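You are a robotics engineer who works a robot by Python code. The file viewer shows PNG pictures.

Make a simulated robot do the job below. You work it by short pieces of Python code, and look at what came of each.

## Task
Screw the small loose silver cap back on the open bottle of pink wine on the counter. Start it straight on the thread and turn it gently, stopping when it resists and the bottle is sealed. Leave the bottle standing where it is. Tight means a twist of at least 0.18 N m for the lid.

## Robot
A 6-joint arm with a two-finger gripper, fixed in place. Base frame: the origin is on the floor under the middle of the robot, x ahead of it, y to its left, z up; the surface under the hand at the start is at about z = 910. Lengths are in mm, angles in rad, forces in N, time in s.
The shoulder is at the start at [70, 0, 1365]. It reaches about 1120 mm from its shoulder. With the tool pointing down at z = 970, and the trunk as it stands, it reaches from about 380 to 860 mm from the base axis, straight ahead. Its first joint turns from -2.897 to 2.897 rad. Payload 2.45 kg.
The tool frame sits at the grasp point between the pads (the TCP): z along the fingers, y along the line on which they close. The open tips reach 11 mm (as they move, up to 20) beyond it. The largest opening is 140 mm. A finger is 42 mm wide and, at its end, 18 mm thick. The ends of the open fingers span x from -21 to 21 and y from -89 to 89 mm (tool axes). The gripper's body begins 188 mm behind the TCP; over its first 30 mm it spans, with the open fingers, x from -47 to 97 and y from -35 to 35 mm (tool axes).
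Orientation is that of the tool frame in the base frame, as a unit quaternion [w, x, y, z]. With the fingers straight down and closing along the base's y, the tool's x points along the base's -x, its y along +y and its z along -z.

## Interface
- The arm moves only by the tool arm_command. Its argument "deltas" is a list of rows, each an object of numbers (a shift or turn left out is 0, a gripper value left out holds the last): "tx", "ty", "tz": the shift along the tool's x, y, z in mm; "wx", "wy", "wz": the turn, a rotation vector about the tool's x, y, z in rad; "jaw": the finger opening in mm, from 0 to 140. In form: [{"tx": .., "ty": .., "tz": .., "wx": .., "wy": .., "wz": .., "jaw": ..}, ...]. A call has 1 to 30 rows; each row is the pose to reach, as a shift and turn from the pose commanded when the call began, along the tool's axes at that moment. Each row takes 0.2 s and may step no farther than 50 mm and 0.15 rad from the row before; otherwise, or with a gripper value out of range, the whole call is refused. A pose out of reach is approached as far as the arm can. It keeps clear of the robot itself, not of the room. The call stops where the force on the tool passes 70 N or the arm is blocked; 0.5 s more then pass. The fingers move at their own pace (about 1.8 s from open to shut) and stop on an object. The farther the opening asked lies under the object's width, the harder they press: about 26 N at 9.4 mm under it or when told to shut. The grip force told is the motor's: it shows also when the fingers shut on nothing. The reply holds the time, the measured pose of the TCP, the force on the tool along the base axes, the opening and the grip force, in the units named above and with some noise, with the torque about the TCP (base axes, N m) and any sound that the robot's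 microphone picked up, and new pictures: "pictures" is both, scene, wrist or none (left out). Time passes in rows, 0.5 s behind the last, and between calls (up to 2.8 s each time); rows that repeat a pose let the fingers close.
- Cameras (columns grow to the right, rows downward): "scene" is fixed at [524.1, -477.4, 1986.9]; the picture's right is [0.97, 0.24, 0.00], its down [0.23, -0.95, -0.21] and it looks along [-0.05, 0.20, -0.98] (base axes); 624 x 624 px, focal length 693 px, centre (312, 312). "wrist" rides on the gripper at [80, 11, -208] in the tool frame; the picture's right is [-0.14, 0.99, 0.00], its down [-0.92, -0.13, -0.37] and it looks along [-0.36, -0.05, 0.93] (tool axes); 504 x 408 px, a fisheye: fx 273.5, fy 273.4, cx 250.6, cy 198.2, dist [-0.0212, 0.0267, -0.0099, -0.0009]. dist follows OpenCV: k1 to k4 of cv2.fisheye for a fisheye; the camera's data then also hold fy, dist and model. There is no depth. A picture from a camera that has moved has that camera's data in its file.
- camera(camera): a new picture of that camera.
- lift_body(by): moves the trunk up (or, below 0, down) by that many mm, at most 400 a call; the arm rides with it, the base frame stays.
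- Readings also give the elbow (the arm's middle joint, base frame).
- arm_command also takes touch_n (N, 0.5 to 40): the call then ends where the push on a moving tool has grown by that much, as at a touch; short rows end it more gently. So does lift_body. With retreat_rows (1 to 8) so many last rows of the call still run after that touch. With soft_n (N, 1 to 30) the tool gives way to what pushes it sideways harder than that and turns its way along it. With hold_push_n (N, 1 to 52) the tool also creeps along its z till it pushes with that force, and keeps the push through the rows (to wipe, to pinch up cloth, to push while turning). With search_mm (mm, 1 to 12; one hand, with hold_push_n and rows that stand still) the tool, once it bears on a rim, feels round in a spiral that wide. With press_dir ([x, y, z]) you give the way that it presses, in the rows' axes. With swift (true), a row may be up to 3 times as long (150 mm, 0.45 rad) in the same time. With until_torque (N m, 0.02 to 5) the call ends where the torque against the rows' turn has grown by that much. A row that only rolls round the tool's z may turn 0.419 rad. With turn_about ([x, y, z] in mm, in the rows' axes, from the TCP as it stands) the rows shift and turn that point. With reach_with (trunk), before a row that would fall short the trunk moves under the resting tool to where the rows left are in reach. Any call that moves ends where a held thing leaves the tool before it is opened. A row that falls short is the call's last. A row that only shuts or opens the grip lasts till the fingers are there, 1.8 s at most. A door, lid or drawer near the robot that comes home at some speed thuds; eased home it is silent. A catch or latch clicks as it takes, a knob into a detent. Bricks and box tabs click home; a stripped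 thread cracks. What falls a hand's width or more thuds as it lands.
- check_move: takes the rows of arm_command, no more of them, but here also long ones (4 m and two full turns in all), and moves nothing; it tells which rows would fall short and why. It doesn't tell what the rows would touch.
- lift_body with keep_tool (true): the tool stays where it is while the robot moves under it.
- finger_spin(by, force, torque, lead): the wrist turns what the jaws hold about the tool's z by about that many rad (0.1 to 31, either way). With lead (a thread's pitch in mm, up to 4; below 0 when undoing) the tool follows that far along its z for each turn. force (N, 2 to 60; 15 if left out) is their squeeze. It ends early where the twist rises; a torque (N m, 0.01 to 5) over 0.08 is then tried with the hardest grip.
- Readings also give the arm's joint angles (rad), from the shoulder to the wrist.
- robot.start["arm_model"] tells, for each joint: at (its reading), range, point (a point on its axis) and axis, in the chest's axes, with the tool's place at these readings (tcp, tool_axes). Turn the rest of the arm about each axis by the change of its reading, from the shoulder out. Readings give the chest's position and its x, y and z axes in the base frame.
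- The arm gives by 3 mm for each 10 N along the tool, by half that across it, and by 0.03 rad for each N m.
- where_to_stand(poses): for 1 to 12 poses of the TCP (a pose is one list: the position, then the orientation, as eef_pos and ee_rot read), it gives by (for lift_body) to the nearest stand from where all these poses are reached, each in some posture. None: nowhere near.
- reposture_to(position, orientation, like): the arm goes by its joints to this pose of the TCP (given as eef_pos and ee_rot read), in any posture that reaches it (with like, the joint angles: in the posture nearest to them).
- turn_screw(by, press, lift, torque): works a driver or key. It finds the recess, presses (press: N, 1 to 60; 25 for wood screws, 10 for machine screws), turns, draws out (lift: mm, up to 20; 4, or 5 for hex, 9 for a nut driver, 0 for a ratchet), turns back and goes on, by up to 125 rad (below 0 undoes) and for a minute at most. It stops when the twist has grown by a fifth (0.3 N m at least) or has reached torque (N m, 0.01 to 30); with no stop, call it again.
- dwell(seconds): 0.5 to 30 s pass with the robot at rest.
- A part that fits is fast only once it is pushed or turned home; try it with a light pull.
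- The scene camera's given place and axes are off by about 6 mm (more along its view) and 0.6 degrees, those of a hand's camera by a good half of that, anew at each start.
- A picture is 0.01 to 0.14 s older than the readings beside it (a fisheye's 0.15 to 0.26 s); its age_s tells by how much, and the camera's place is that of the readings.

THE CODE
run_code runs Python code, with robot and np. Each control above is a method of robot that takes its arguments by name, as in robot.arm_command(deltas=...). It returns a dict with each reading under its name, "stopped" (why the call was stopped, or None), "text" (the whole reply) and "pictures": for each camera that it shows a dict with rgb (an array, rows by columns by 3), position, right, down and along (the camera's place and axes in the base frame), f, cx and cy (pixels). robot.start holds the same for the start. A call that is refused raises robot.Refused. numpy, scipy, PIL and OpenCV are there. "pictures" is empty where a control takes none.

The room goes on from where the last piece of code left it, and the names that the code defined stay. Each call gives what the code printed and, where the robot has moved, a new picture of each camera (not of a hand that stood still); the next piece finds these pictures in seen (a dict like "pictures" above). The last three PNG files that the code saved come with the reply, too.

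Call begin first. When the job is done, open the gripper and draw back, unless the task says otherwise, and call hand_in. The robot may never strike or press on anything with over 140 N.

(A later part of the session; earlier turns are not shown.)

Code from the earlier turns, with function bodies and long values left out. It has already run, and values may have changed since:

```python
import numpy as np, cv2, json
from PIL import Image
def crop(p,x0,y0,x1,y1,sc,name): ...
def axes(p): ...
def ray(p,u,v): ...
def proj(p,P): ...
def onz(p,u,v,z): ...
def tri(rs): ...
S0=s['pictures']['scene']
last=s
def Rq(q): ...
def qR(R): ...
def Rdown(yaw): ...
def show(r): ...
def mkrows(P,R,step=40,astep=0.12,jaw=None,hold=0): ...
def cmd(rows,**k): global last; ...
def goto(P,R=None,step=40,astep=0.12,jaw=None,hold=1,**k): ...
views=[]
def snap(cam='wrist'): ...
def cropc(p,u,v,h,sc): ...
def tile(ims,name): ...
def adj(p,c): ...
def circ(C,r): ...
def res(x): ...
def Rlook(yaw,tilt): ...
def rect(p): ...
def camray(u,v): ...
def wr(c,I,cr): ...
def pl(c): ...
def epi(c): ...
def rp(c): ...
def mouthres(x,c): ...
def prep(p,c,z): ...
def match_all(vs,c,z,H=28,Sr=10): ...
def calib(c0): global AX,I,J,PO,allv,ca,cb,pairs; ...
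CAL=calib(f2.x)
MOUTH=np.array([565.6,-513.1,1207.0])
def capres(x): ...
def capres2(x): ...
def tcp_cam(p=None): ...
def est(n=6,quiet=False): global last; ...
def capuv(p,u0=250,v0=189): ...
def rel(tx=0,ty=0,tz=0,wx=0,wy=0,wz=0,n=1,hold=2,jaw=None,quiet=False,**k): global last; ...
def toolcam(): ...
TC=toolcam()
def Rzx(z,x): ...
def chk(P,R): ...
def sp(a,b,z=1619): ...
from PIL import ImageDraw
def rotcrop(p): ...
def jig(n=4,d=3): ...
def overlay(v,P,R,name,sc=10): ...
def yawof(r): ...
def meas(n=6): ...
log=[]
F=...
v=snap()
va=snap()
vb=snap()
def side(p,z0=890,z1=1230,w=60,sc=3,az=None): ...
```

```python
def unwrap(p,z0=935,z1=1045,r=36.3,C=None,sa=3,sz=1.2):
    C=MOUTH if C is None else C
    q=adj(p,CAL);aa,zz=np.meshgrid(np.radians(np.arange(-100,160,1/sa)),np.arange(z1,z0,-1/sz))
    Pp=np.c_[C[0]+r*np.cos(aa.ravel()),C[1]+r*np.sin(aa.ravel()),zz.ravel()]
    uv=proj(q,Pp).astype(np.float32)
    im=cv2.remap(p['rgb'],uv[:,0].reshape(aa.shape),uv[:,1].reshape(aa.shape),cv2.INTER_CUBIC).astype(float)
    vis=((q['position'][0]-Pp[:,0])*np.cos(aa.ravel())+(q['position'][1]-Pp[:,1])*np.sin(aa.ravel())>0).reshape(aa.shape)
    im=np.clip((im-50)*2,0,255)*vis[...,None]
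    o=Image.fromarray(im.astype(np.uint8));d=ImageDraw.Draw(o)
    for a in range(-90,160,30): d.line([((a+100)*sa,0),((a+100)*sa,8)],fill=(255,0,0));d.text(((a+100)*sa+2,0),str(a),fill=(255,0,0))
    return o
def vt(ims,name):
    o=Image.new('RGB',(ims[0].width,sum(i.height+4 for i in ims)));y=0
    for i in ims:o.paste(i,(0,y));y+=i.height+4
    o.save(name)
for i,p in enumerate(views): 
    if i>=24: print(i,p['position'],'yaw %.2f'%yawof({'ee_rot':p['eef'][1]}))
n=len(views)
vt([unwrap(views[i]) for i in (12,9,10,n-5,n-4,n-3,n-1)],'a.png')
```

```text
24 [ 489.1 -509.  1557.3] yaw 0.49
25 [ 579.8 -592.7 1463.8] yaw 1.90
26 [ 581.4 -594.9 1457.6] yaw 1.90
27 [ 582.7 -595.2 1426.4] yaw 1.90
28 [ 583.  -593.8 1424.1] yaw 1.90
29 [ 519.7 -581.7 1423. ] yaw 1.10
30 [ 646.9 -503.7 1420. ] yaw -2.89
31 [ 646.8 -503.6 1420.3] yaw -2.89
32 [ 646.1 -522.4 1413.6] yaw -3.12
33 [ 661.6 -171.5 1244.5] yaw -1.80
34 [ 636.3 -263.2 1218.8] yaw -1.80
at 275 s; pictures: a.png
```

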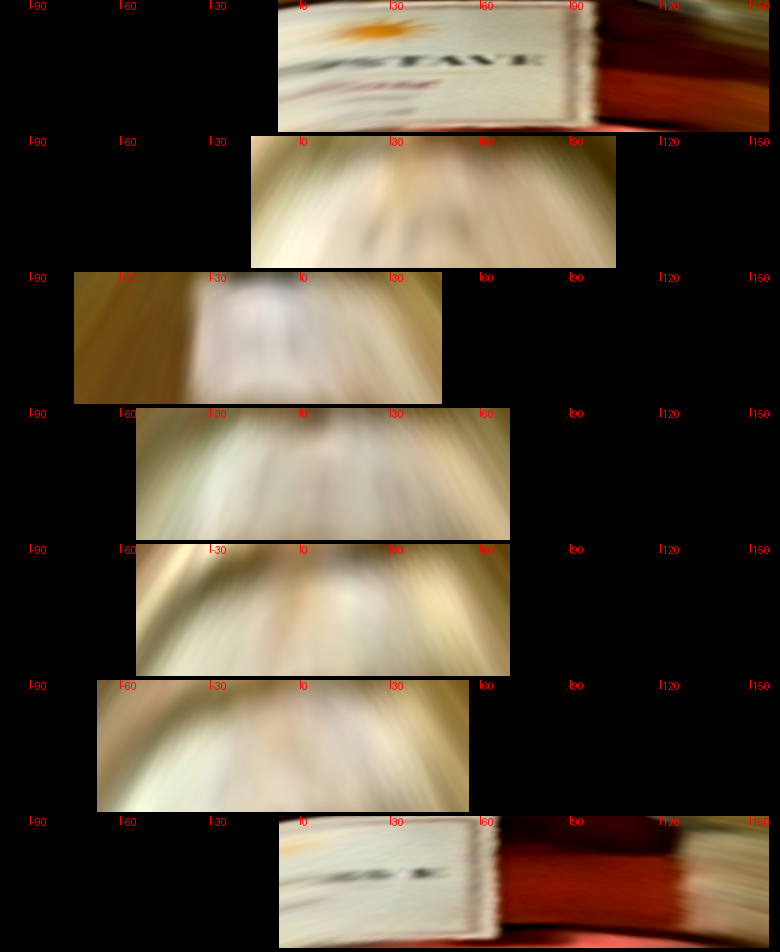

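```python
goto([600,-380,1260],Rlook(-1.8,1.0),step=25)
goto([590,-420,1290],Rdown(-1.9),step=25,jaw=60)
goto([566.3,-513.8,1280],Rdown(-1.9),step=20,jaw=60)
goto([566.3,-513.8,1245],Rdown(-1.9),step=15,jaw=50)
goto([566.3,-513.8,1215],Rdown(-1.9),step=8,jaw=50,touch_n=3)
v=snap();print(capuv(v,251,193));cropc(v,250,165,50,8).save('a.png')
print(onz(TC,*capuv(v,251,193)[0],5))
```

```text
t 277.2 pos [600.4, -380.0, 1260.7] rot [0.302, 0.687, 0.545, -0.375] F [0.7, -0.2, -0.5] T [0.03, 0.01, -0.02] gap 140.1 gf 0.1 stop None
t 279.8 pos [588.9, -418.4, 1288.0] rot [-0.001, 0.814, 0.581, -0.001] F [1.6, -0.2, 1.0] T [-0.05, -0.01, 0.02] gap 60.1 gf 0.1 stop None
t 281.5 pos [567.5, -514.7, 1280.1] rot [-0.001, 0.814, 0.581, -0.001] F [-0.4, -1.1, 0.9] T [0.0, 0.0, -0.02] gap 60.1 gf 0.1 stop None
t 282.5 pos [566.1, -514.3, 1245.8] rot [0.001, 0.812, 0.584, 0.003] F [0.7, 0.6, -0.7] T [0.0, -0.01, -0.02] gap 49.9 gf 0.0 stop None
t 284.2 pos [566.2, -512.1, 1214.0] rot [-0.001, 0.814, 0.581, -0.001] F [-0.5, -0.2, 0.2] T [-0.03, 0.04, 0.0] gap 49.9 gf 0.1 stop None
(array([252.96 , 193.321]), np.float64(18.761557094430746))
[-0.591  1.668  5.   ]
at 284 s; pictures: scene, wrist, a.png
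```

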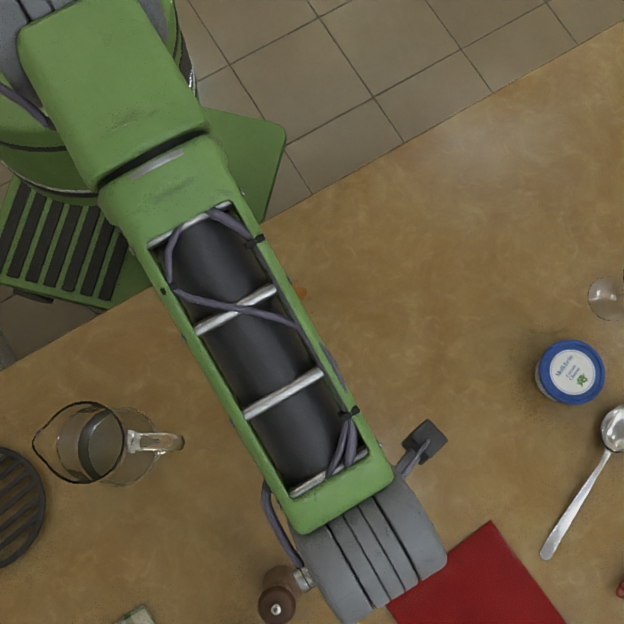

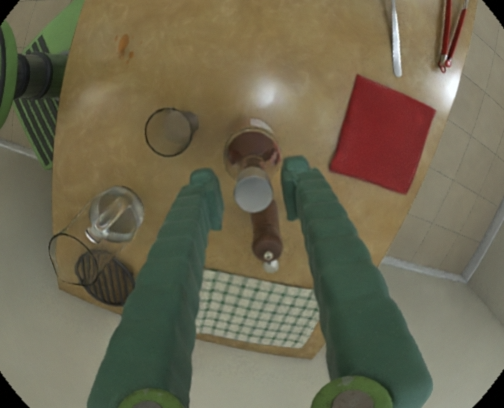

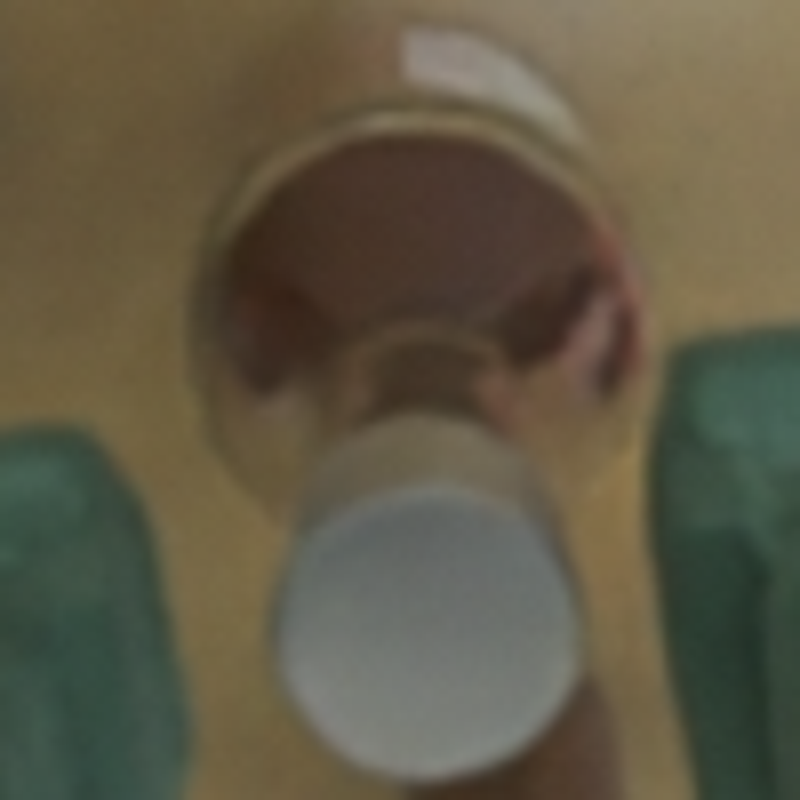

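```python
def labeledge(p,zs=np.arange(960,1021,5.)):
    q=adj(p,CAL);az0=np.degrees(np.arctan2(q['position'][1]-MOUTH[1],q['position'][0]-MOUTH[0]))
    aa,zz=np.meshgrid(np.arange(az0-40,az0+40,.25),zs)
    Pp=np.c_[MOUTH[0]+36.3*np.cos(np.radians(aa.ravel())),MOUTH[1]+36.3*np.sin(np.radians(aa.ravel())),zz.ravel()]
    uv=proj(q,Pp).astype(np.float32)
    b=cv2.remap(p['rgb'].astype(np.float32),uv[:,0].reshape(aa.shape),uv[:,1].reshape(aa.shape),cv2.INTER_CUBIC)[...,2].mean(0)
    g=cv2.GaussianBlur(np.gradient(b).reshape(1,-1),(0,0),6).ravel();k=g[10:-10].argmin()+10
    return aa[0,k],aa[0,k]-az0
print('edge',labeledge(views[-1]))
rel(-0.3,1.4,3,n=2);v=snap();print(onz(TC,*capuv(v,251,193)[0],2))
cmd([{'jaw':j} for j in (44,40,36,33,30,26,20,15,15,15,15)]);meas(4)
v=snap();print('edge',labeledge(v))
rel(wz=-0.3,n=8,hold=0,until_torque=0.12);meas(4);v=snap();print('edge',labeledge(v))
cropc(v,250,165,50,8).save('a.png')
```

```text
edge (np.float64(63.769344655387755), np.float64(0.5))
t 285.1 pos [568.4, -513.9, 1210.6] rot [-0.001, 0.814, 0.581, -0.001] F [0.9, -0.4, 0.1] T [0.03, -0.01, 0.0] gap 49.9 gf 0.1 stop None
[-0.642 -0.412  2.   ]
t 288.5 pos [567.3, -512.1, 1210.7] rot [-0.001, 0.814, 0.581, -0.001] F [0.8, -0.1, 0.1] T [0.02, 0.0, 0.0] gap 33.4 gf 25.4 stop None
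   meas F [-0.578 -0.155 -0.025] T [ 0.003 -0.015  0.   ] +-0.004 pos [567.3, -512.1, 1210.7] camz 1210.7 yaw -1.902 gap 33.4 26.3
edge (np.float64(67.18047949345593), np.float64(3.75))
t 292.9 pos [567.0, -513.6, 1210.5] rot [-0.002, 0.717, 0.697, -0.001] F [-1.2, 0.6, 0.3] T [0.03, 0.02, -0.04] gap 33.4 gf 25.8 stop None
   meas F [-0.67   0.583  0.113] T [ 0.013  0.033 -0.015] +-0.016 pos [567.2, -513.8, 1210.5] camz 1211.0 yaw -1.599 gap 33.4 25.0
edge (np.float64(84.54443749453338), np.float64(4.75))
at 295 s; pictures: scene, wrist, a.png
```

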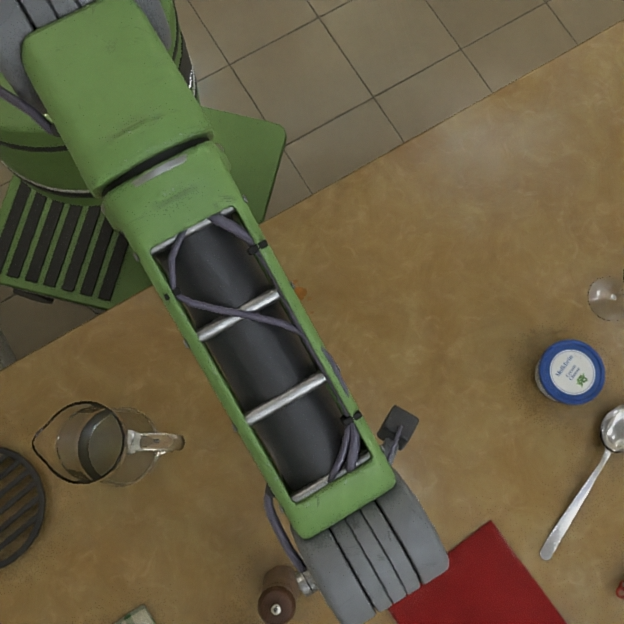

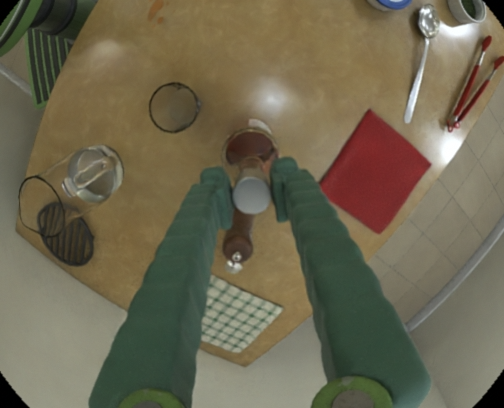

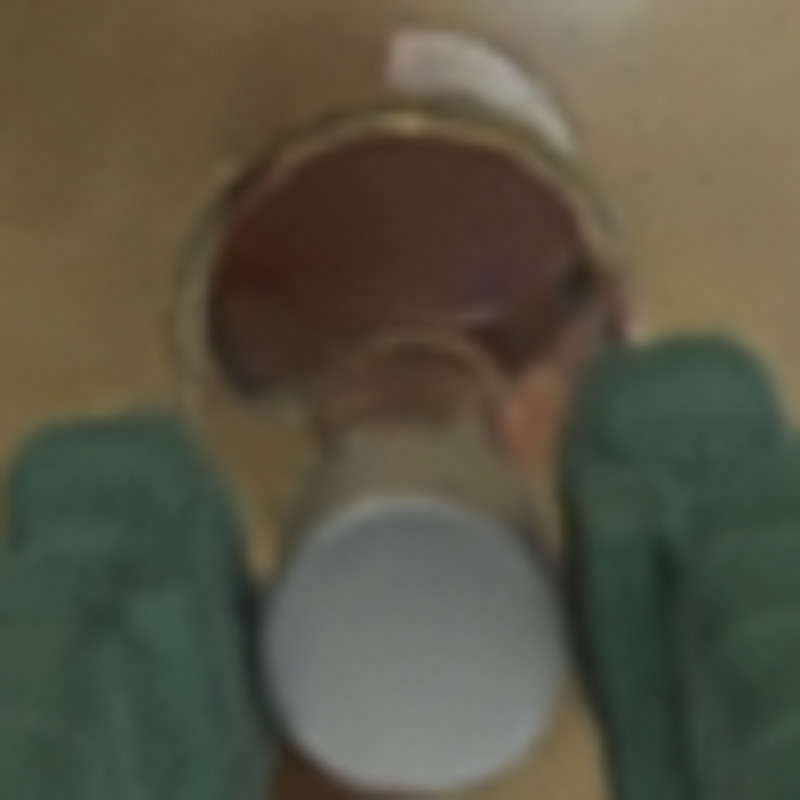

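```python
rel(wz=-0.38,n=10,hold=0,until_torque=0.12);meas(4);v=snap();print('edge',labeledge(v),capuv(v,251,193))
rel(wz=0.008,hold=1)
for k in range(4):
    rel(tz=3,n=3,hold=2,quiet=True);print('F',last['mean force'],'z',last['eef_pos'][2]);T,F=meas(3)
    v=snap();print('    cap',capuv(v,251,193),'edge',labeledge(v))
    if F[2]>34: break
cropc(v,250,165,50,8).save('a.png')
```

```text
t 297.4 pos [566.7, -513.5, 1210.5] rot [-0.001, 0.573, 0.82, 0.001] F [0.6, -0.1, 0.0] T [0.0, 0.03, -0.01] gap 33.4 gf 25.4 stop None
   meas F [-0.362  0.7    0.   ] T [ 0.008  0.02  -0.022] +-0.007 pos [566.5, -513.3, 1210.5] camz 1210.6 yaw -1.218 gap 33.4 25.2
edge (np.float64(106.1588815153843), np.float64(3.25)) (array([251.359, 195.111]), np.float64(18.831147973096535))
t 300.0 pos [567.4, -512.1, 1210.6] rot [-0.002, 0.576, 0.818, 0.0] F [-0.5, 1.5, 0.0] T [-0.03, 0.08, 0.02] gap 33.4 gf 25.1 stop None
F [-1.38, 0.91, 5.61] z 1210.5
   meas F [-1.013  0.87   5.493] T [0.   0.05 0.02] +-0.005 pos [566.9, -511.7, 1210.5] camz 1210.3 yaw -1.228 gap 33.4 25.9
    cap (array([251.418, 195.125]), np.float64(18.700352903318887)) edge (np.float64(105.2466628290526), np.float64(3.25))
F [-1.25, 1.32, 10.7] z 1210.5
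   meas F [-1.22   1.337 11.117] T [-0.01   0.067  0.003] +-0.014 pos [566.9, -511.6, 1210.5] camz 1210.3 yaw -1.228 gap 33.4 24.9
    cap (array([251.355, 195.127]), np.float64(18.835109284095125)) edge (np.float64(104.8998302444381), np.float64(2.75))
F [-2.11, 1.01, 16.26] z 1210.5
   meas F [-1.823  1.297 16.4  ] T [-0.007  0.06  -0.01 ] +-0.012 pos [567.7, -512.1, 1210.5] camz 1210.1 yaw -1.228 gap 33.4 25.8
    cap (array([251.433, 195.166]), np.float64(18.829827350906367)) edge (np.float64(104.13231365062329), np.float64(3.0))
F [-1.81, 2.17, 21.32] z 1210.4
   meas F [-1.907  1.96  20.47 ] T [-0.003  0.023  0.023] +-0.005 pos [567.6, -513.6, 1210.3] camz 1210.3 yaw -1.225 gap 33.4 25.3
    cap (array([251.34 , 195.756]), np.float64(18.532039089760836)) edge (np.float64(103.99174510485528), np.float64(1.75))
at 310 s; pictures: scene, wrist, a.png
```

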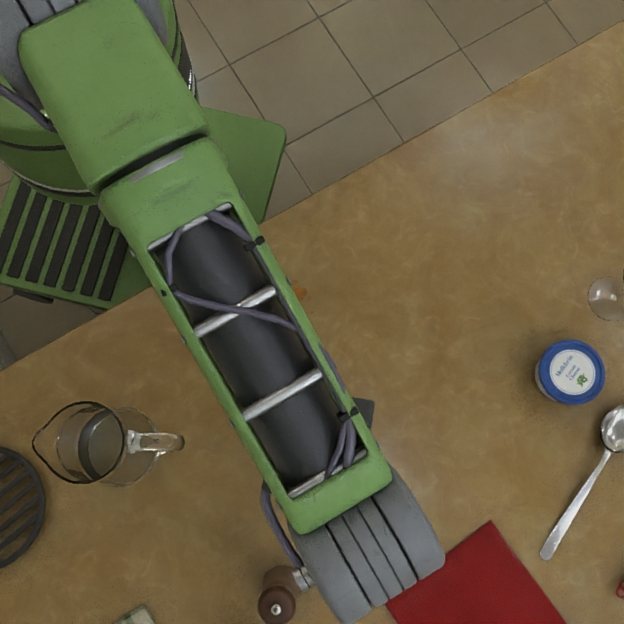

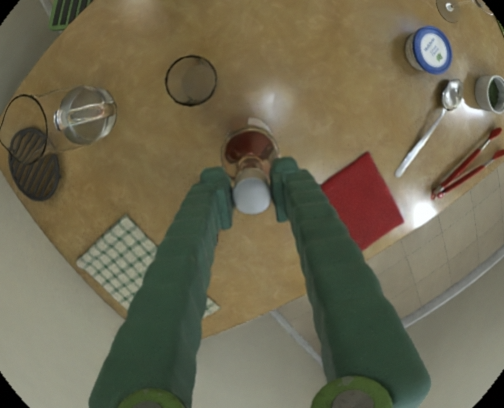

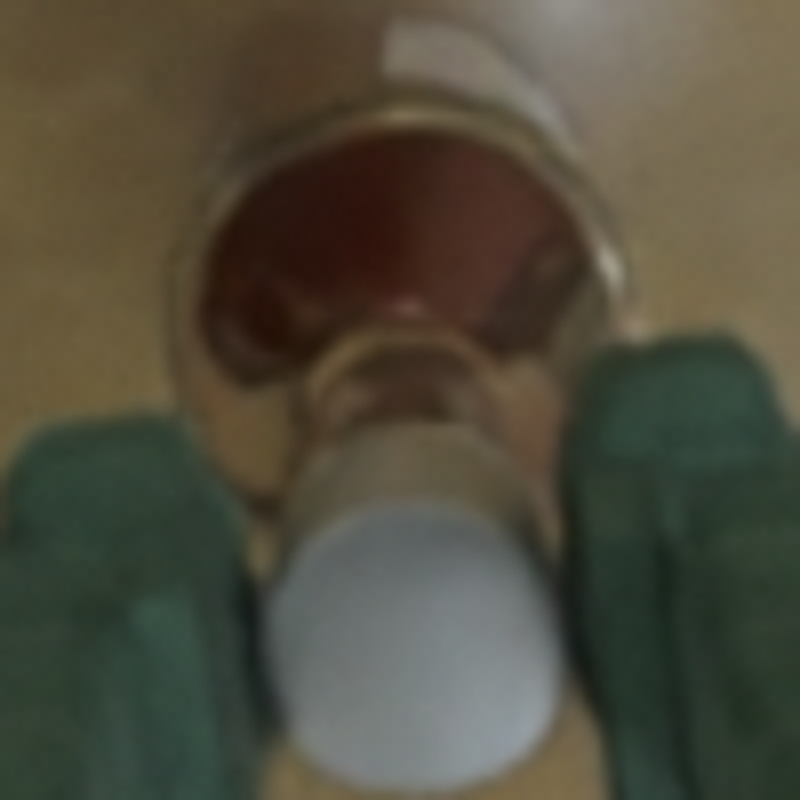

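```python
t=Rq(last['ee_rot']).inv().apply([-0.6,0.6,0])
for k in range(2):
    rel(t[0]*(k==0),t[1]*(k==0),tz=3,n=3,hold=2,quiet=True);print('F',last['mean force'],'z',last['eef_pos'][2]);T,F=meas(3)
    v=snap();print('    cap',capuv(v,251,193),'edge',labeledge(v))
```

```text
F [-1.3, 1.07, 20.76] z 1207.6
   meas F [-1.177  1.713 20.653] T [-0.027  0.017  0.037] +-0.005 pos [566.5, -512.5, 1207.6] camz 1205.7 yaw -1.225 gap 33.4 25.3
    cap (array([251.45 , 196.638]), np.float64(18.877706745011167)) edge (np.float64(104.73952290472926), np.float64(1.25))
F [-1.12, 1.03, 20.88] z 1204.1
   meas F [-0.683  1.05  20.74 ] T [-0.013  0.007  0.023] +-0.003 pos [565.7, -513.8, 1204.0] camz 1204.0 yaw -1.225 gap 33.4 24.8
    cap (array([251.59 , 197.398]), np.float64(19.259297548446707)) edge (np.float64(103.34094899405724), np.float64(0.5))
at 316 s; pictures: scene, wrist
```

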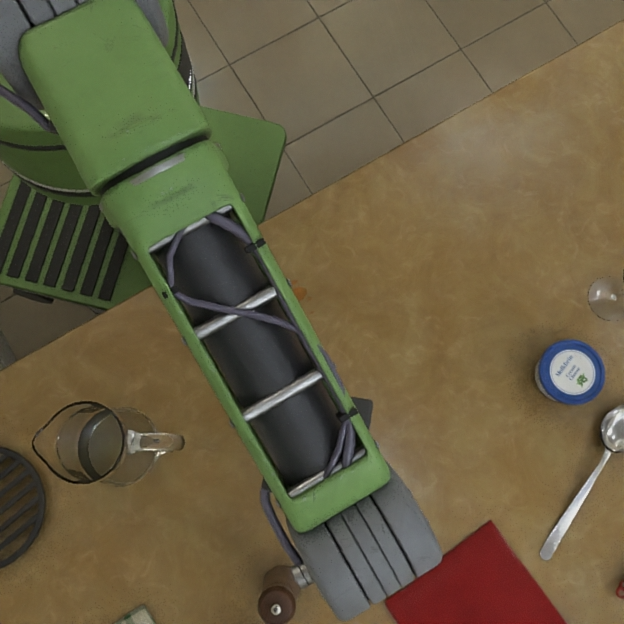

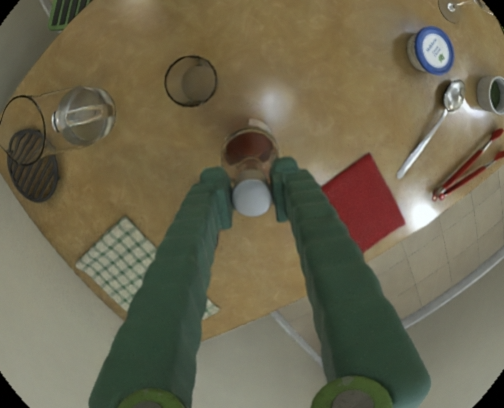

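```python
def meas2(sec=2.0,n=4):
    T=[];F=[]
    for i in range(n):
        r=robot.dwell(seconds=0.5);T.append(r['ft_torque']);F.append(r['mean force'])
    return np.mean(T,0),np.mean(F,0),r
def null(Pt,it=10,tol=0.35):
    for k in range(it):
        T,F,r=meas2();print('  null',k,'F',F,'T',T,r['eef_pos'][2])
        if np.hypot(F[0],F[1])<tol and abs(F[2]-Pt)<0.7: break
        d=np.r_[F[:2]*0.25,(F[2]-Pt)/1.8];n_=np.linalg.norm(d[:2])
        if n_>0.4:d[:2]*=0.4/n_
        if np.hypot(F[0],F[1])<tol:d[:2]=0
        t=Rq(r['ee_rot']).inv().apply(d);rel(*t,n=max(1,int(abs(d[2])/1.5)),hold=1,quiet=True)
    return T,F
null(14.5)
v=snap();print('cap',capuv(v,251,196),'edge',labeledge(v))
```

```text
null 0 F [-0.922  1.027 21.015] T [0.    0.002 0.02 ] 1203.9
  null 1 F [-0.045 -1.298 14.63 ] T [-0.033 -0.007  0.02 ] 1204.0
  null 2 F [-0.242 -0.157 14.832] T [ 0.005 -0.     0.015] 1203.9
cap (array([251.561, 197.379]), np.float64(19.262396223391427)) edge (np.float64(103.9277691608025), np.float64(1.25))
at 323 s; pictures: scene, wrist
```

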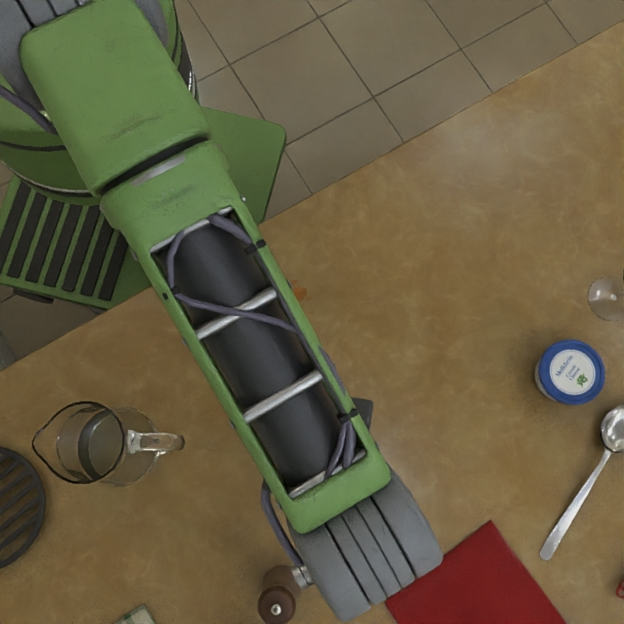

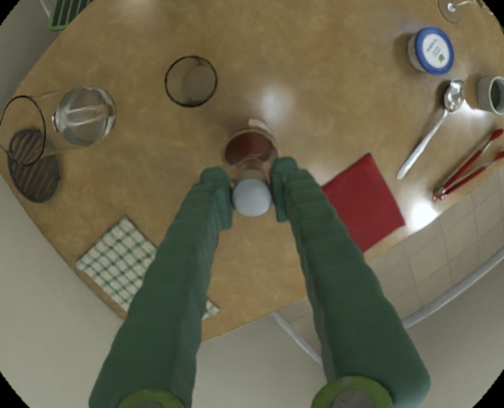

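```python
def edgepx(p):
    b=p['rgb'][118:126,238:262,2].astype(np.float32).mean(0)
    big=cv2.resize(b.reshape(1,-1),None,fx=10,fy=1,interpolation=cv2.INTER_CUBIC).ravel()
    g=cv2.GaussianBlur(np.gradient(big).reshape(1,-1),(0,0),6).ravel();return 238+(g[20:-20].argmax()+20.5)/10-.5
print(edgepx(views[-1]))
for k in range(8):
    rel(wz=0.02,n=1,hold=0,quiet=True);t0=last['ft_torque'][2]
    T,F,r=meas2(n=6);v=robot.camera(camera='wrist')['pictures']['wrist']
    print(k,'yaw %.3f'%yawof(r),'T0',t0,'T',T,'F',F,'gap',r['finger_gap'],'edge px %.1f'%edgepx(v),'az %.1f'%labeledge(v)[0],'cap v %.2f'%capuv(v,251,196)[0][1],last['stopped'],[l for l in last['text'].split('\n') if 'sound' in l or 'heard' in l])
    if T[2]>0.24: break
```

```text
248.45
0 yaw -1.240 T0 0.2 T [-0.022  0.055  0.127] F [-0.84   1.05  14.258] gap 33.4 edge px 247.6 az 103.7 cap v 197.51 None []
1 yaw -1.263 T0 0.28 T [-0.03 -0.01  0.15] F [-0.092 -0.898 14.668] gap 33.4 edge px 247.8 az 104.3 cap v 197.42 None []
2 yaw -1.284 T0 0.22 T [-0.023  0.023  0.165] F [-0.65  -0.512 13.783] gap 33.4 edge px 247.7 az 101.4 cap v 197.67 None []
3 yaw -1.304 T0 0.19 T [-0.03   0.05   0.157] F [-0.47   0.955 14.647] gap 33.4 edge px 246.2 az 102.9 cap v 197.61 None []
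4 yaw -1.328 T0 0.2 T [-0.013  0.038  0.12 ] F [-0.598  1.1   13.878] gap 33.4 edge px 246.1 az 102.7 cap v 197.79 None []
5 yaw -1.345 T0 0.26 T [-0.02   0.037  0.167] F [ 0.02   0.613 14.767] gap 33.4 edge px 246.2 az 100.8 cap v 197.51 None []
6 yaw -1.368 T0 0.17 T [-0.013  0.027  0.097] F [-0.185 -1.103 12.148] gap 33.4 edge px 246.1 az 102.9 cap v 197.71 None []
7 yaw -1.382 T0 0.27 T [-0.038  0.045  0.14 ] F [-0.515 -0.855 12.243] gap 33.4 edge px 246.1 az 98.7 cap v 197.91 None []
at 351 s; pictures: scene, wrist
```

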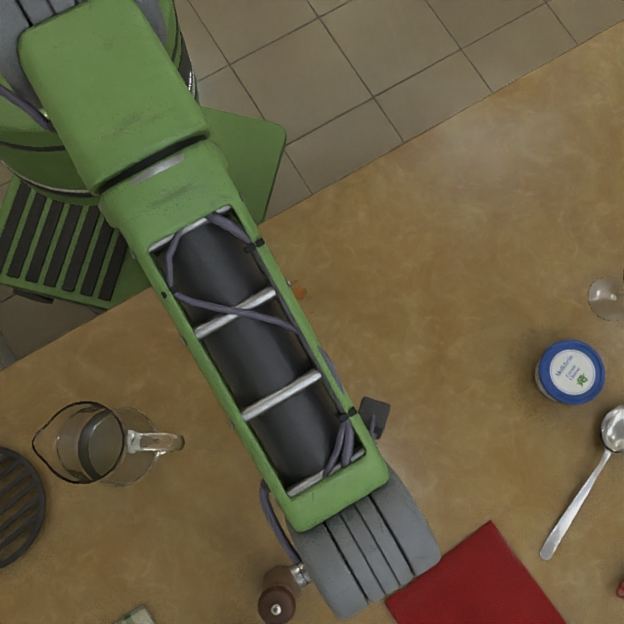

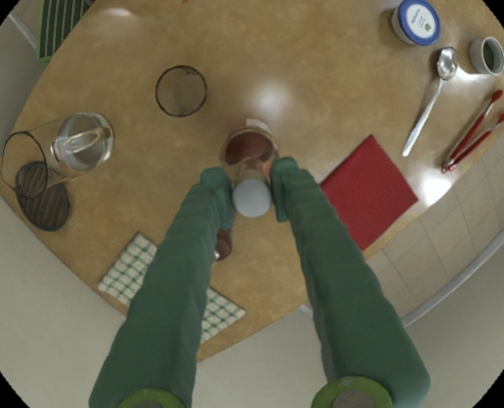

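```python
for k in range(4):
    T,F,r=meas2()
    print('T',T[2],'yaw %.3f'%yawof(r))
    if T[2]<0.03: break
    rel(wz=-0.006,hold=1,quiet=True)
T,F=null(14.8);y0=yawof(robot.dwell(seconds=0.5))
rel(wz=0.15,n=10,hold=0,until_torque=0.22);print(last['text']);print('start twist',T[2],'turned',y0-yawof(last))
for k in range(4):
    r=robot.dwell(seconds=0.5);print(r['ft_torque'][2],r['mean force'])
v=snap();print('edge',labeledge(v),edgepx(v))
```

```text
T 0.0975 yaw -1.381
T 0.07 yaw -1.384
T -0.075 yaw -1.378
  null 0 F [ 0.05  -1.145 14.575] T [-0.015 -0.053 -0.058] 1204.2
  null 1 F [-0.625  0.875 14.66 ] T [ 0.007  0.055 -0.003] 1204.2
  null 2 F [-0.992  0.905 14.622] T [ 0.018  0.045 -0.03 ] 1204.1
  null 3 F [-0.508 -0.685 12.328] T [-0.035  0.043 -0.007] 1204.1
  null 4 F [-1.002  0.818 16.407] T [-0.02   0.05   0.015] 1204.1
  null 5 F [-0.943  1.04  16.195] T [-0.018  0.043 -0.007] 1204.1
  null 6 F [ 0.807 -0.01  13.928] T [-0.007  0.028  0.01 ] 1204.1
  null 7 F [ 0.855 -0.117 13.893] T [-0.01   0.028 -0.003] 1204.1
  null 8 F [ 0.863  0.17  14.01 ] T [-0.013  0.045 -0.007] 1204.1
  null 9 F [-0.455 -0.33  15.83 ] T [-0.025  0.04   0.025] 1204.1
t 384.5 pos [567.9, -512.7, 1203.5] rot [0.004, 0.641, 0.768, -0.002] F [-1.0, 0.0, 0.5] T [-0.03, 0.06, -0.01] gap 33.4 gf 25.4 stop stopped in row 3: the torque grew by the amount asked; the commanded pose is now the measured one
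clock: 384.5
eef_pos: [567.9, -512.7, 1203.5]
ee_rot: [0.004, 0.641, 0.768, -0.002]
contact_force: [-1.0, 0.0, 0.5]
ft_torque: [-0.03, 0.06, -0.01]
finger_gap: 33.4
finger_force: 25.4
joint angles: [0.799, 0.841, 0.0, 1.065, -0.003, 1.227, 0.592]
elbow: [302.3, -242.6, 1612.2]
joints allow a turn about the tool's z of: [2.269, -3.491]
trunk travel left (down, up): [-175.0, 55.0]
chest position: [40.1, 0.7, 1364.8]
chest axes: [[1.0, 0.0, 0.0002], [0.0, 1.0, -0.0003], [-0.0002, 0.0003, 1.0]]
stopped in row 3: the torque grew by the amount asked; the commanded pose is now the measured one
start twist 0.024999999999999998 turned 0.014321629621736331
0.02 [-1.07, 0.48, 2.33]
0.04 [-1.34, 0.69, 2.25]
0.04 [-0.91, 0.86, 1.93]
-0.04 [-1.09, 0.54, 2.34]
edge (np.float64(99.1944069793509), np.float64(5.75)) 246.05
at 387 s; pictures: scene, wrist
```

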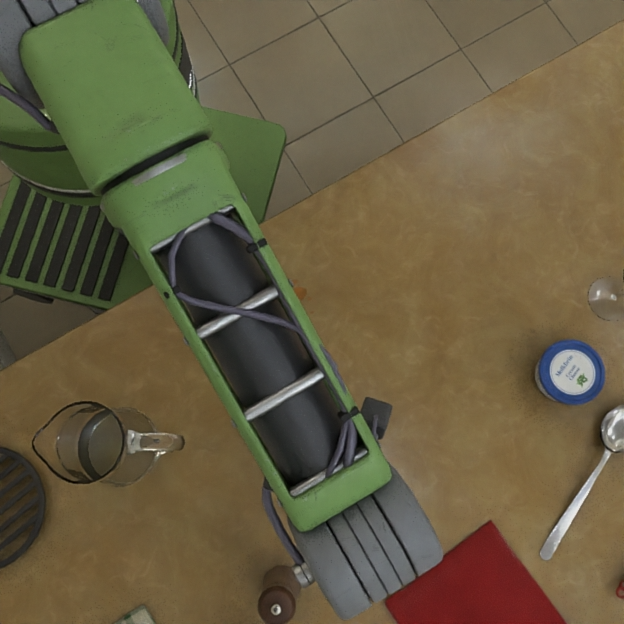

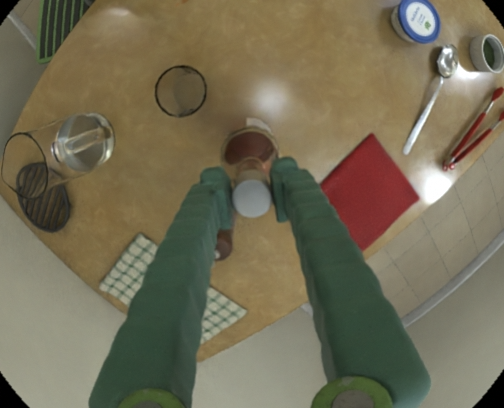

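```python
cmd([{'jaw':36},{'jaw':42},{'jaw':50},{'jaw':60},{'jaw':60},{'jaw':60}])
rel(tz=-85,n=8,hold=0,jaw=100)
goto([600,-380,1290],Rdown(-1.8),step=25,jaw=140)
goto([600,-380,1200],Rlook(-1.8,1.0),hold=3); vc=snap()
goto([577.5,-470.5,1175],Rlook(-1.8,1.0),step=25,hold=3); vd=snap()
tile([side(p) for p in (views[11],vc,views[12],vd)],'a.png')
tile([side(p,1160,1225,28,8) for p in (views[12],vb,vd)],'b.png')
goto([600,-360,1270],Rlook(-1.8,1.0),step=25)
goto([540,-260,1420],Rdown(-0.5),step=30,hold=3)
sf=snap('scene');tile([Image.fromarray(S0['rgb']),Image.fromarray(sf['rgb'])],'c.png')
```

```text
t 389.1 pos [567.8, -512.9, 1203.1] rot [0.003, 0.64, 0.769, -0.001] F [-0.5, 0.9, -0.8] T [0.0, 0.0, 0.0] gap 60.5 gf 0.0 stop None
t 391.2 pos [566.6, -514.1, 1289.7] rot [0.004, 0.64, 0.769, -0.002] F [-0.3, 0.4, 0.3] T [0.01, 0.03, -0.02] gap 99.4 gf 0.1 stop None
t 392.9 pos [599.0, -378.4, 1289.1] rot [0.001, 0.782, 0.623, 0.001] F [0.2, -0.5, 0.3] T [0.02, -0.01, -0.01] gap 139.2 gf 0.0 stop None
t 395.4 pos [601.1, -380.1, 1199.9] rot [0.297, 0.688, 0.545, -0.376] F [-0.6, 0.6, 0.0] T [0.01, -0.01, -0.02] gap 139.2 gf 0.0 stop None
t 397.0 pos [577.4, -471.2, 1175.4] rot [0.297, 0.688, 0.545, -0.376] F [0.4, 0.1, 0.7] T [-0.05, -0.02, 0.0] gap 139.2 gf 0.0 stop None
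t 398.7 pos [601.6, -360.5, 1269.2] rot [0.298, 0.688, 0.545, -0.375] F [0.1, 0.7, -0.4] T [0.01, 0.03, -0.02] gap 139.2 gf 0.1 stop None
t 402.1 pos [537.5, -260.6, 1420.7] rot [0.0, 0.246, 0.969, 0.002] F [0.3, -0.4, 0.7] T [0.06, 0.0, 0.01] gap 139.2 gf 0.1 stop None
at 402 s; pictures: scene, wrist, a.png, b.png, c.png
```

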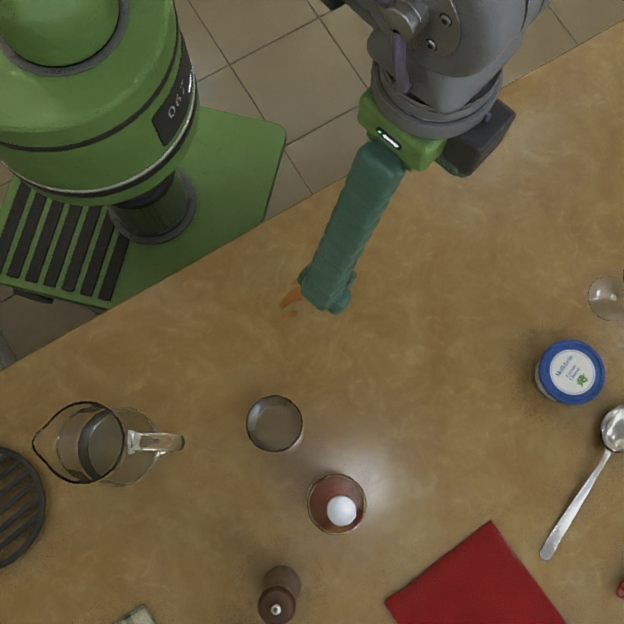

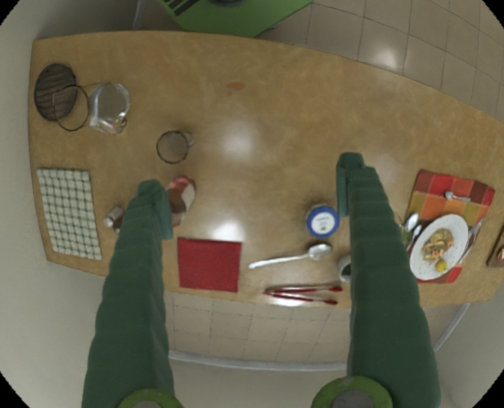

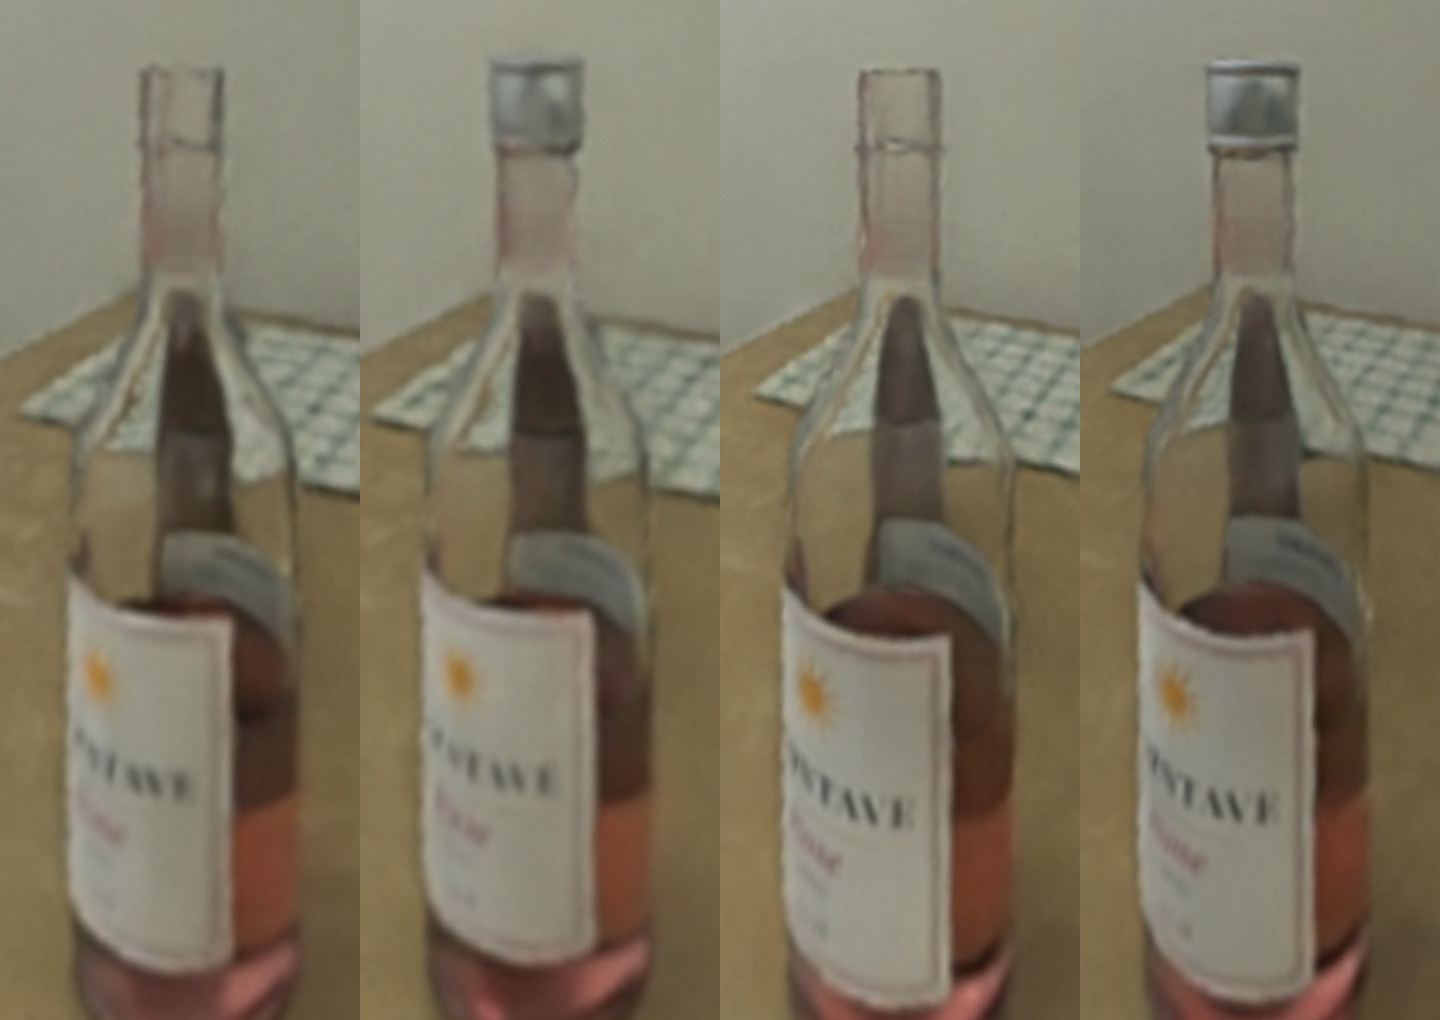

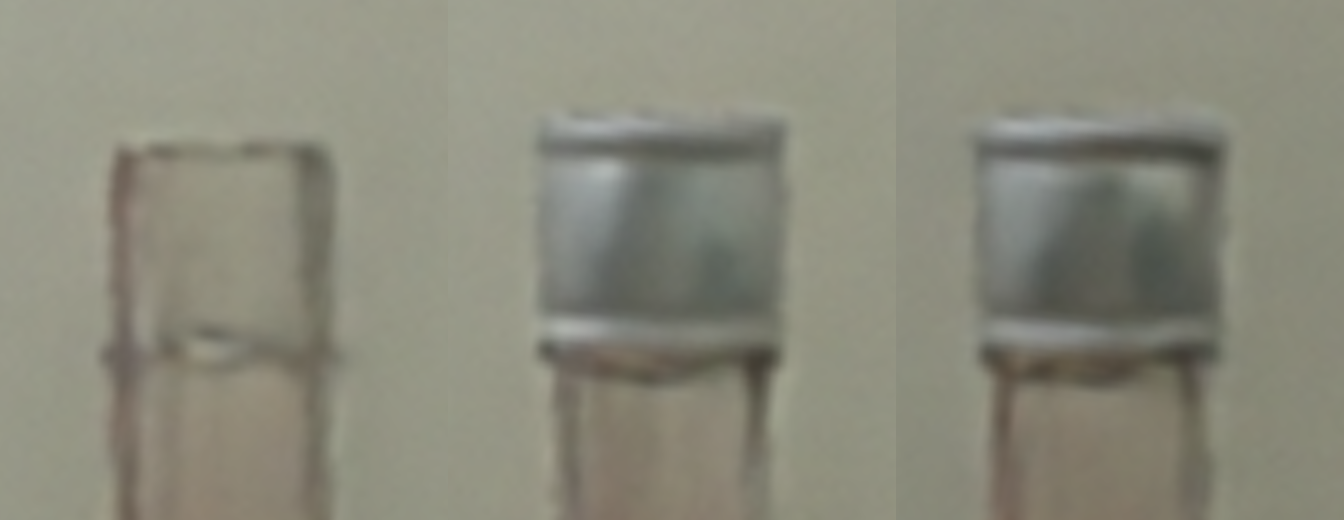

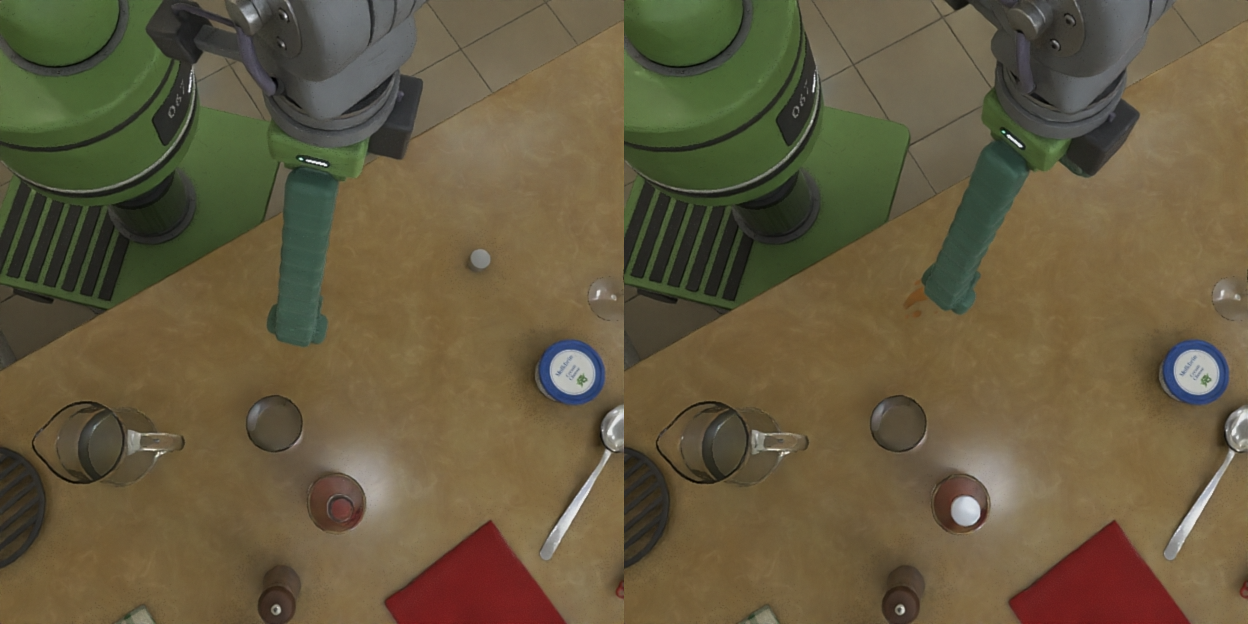

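Request:
hand_in()

```text
Handed in.
```

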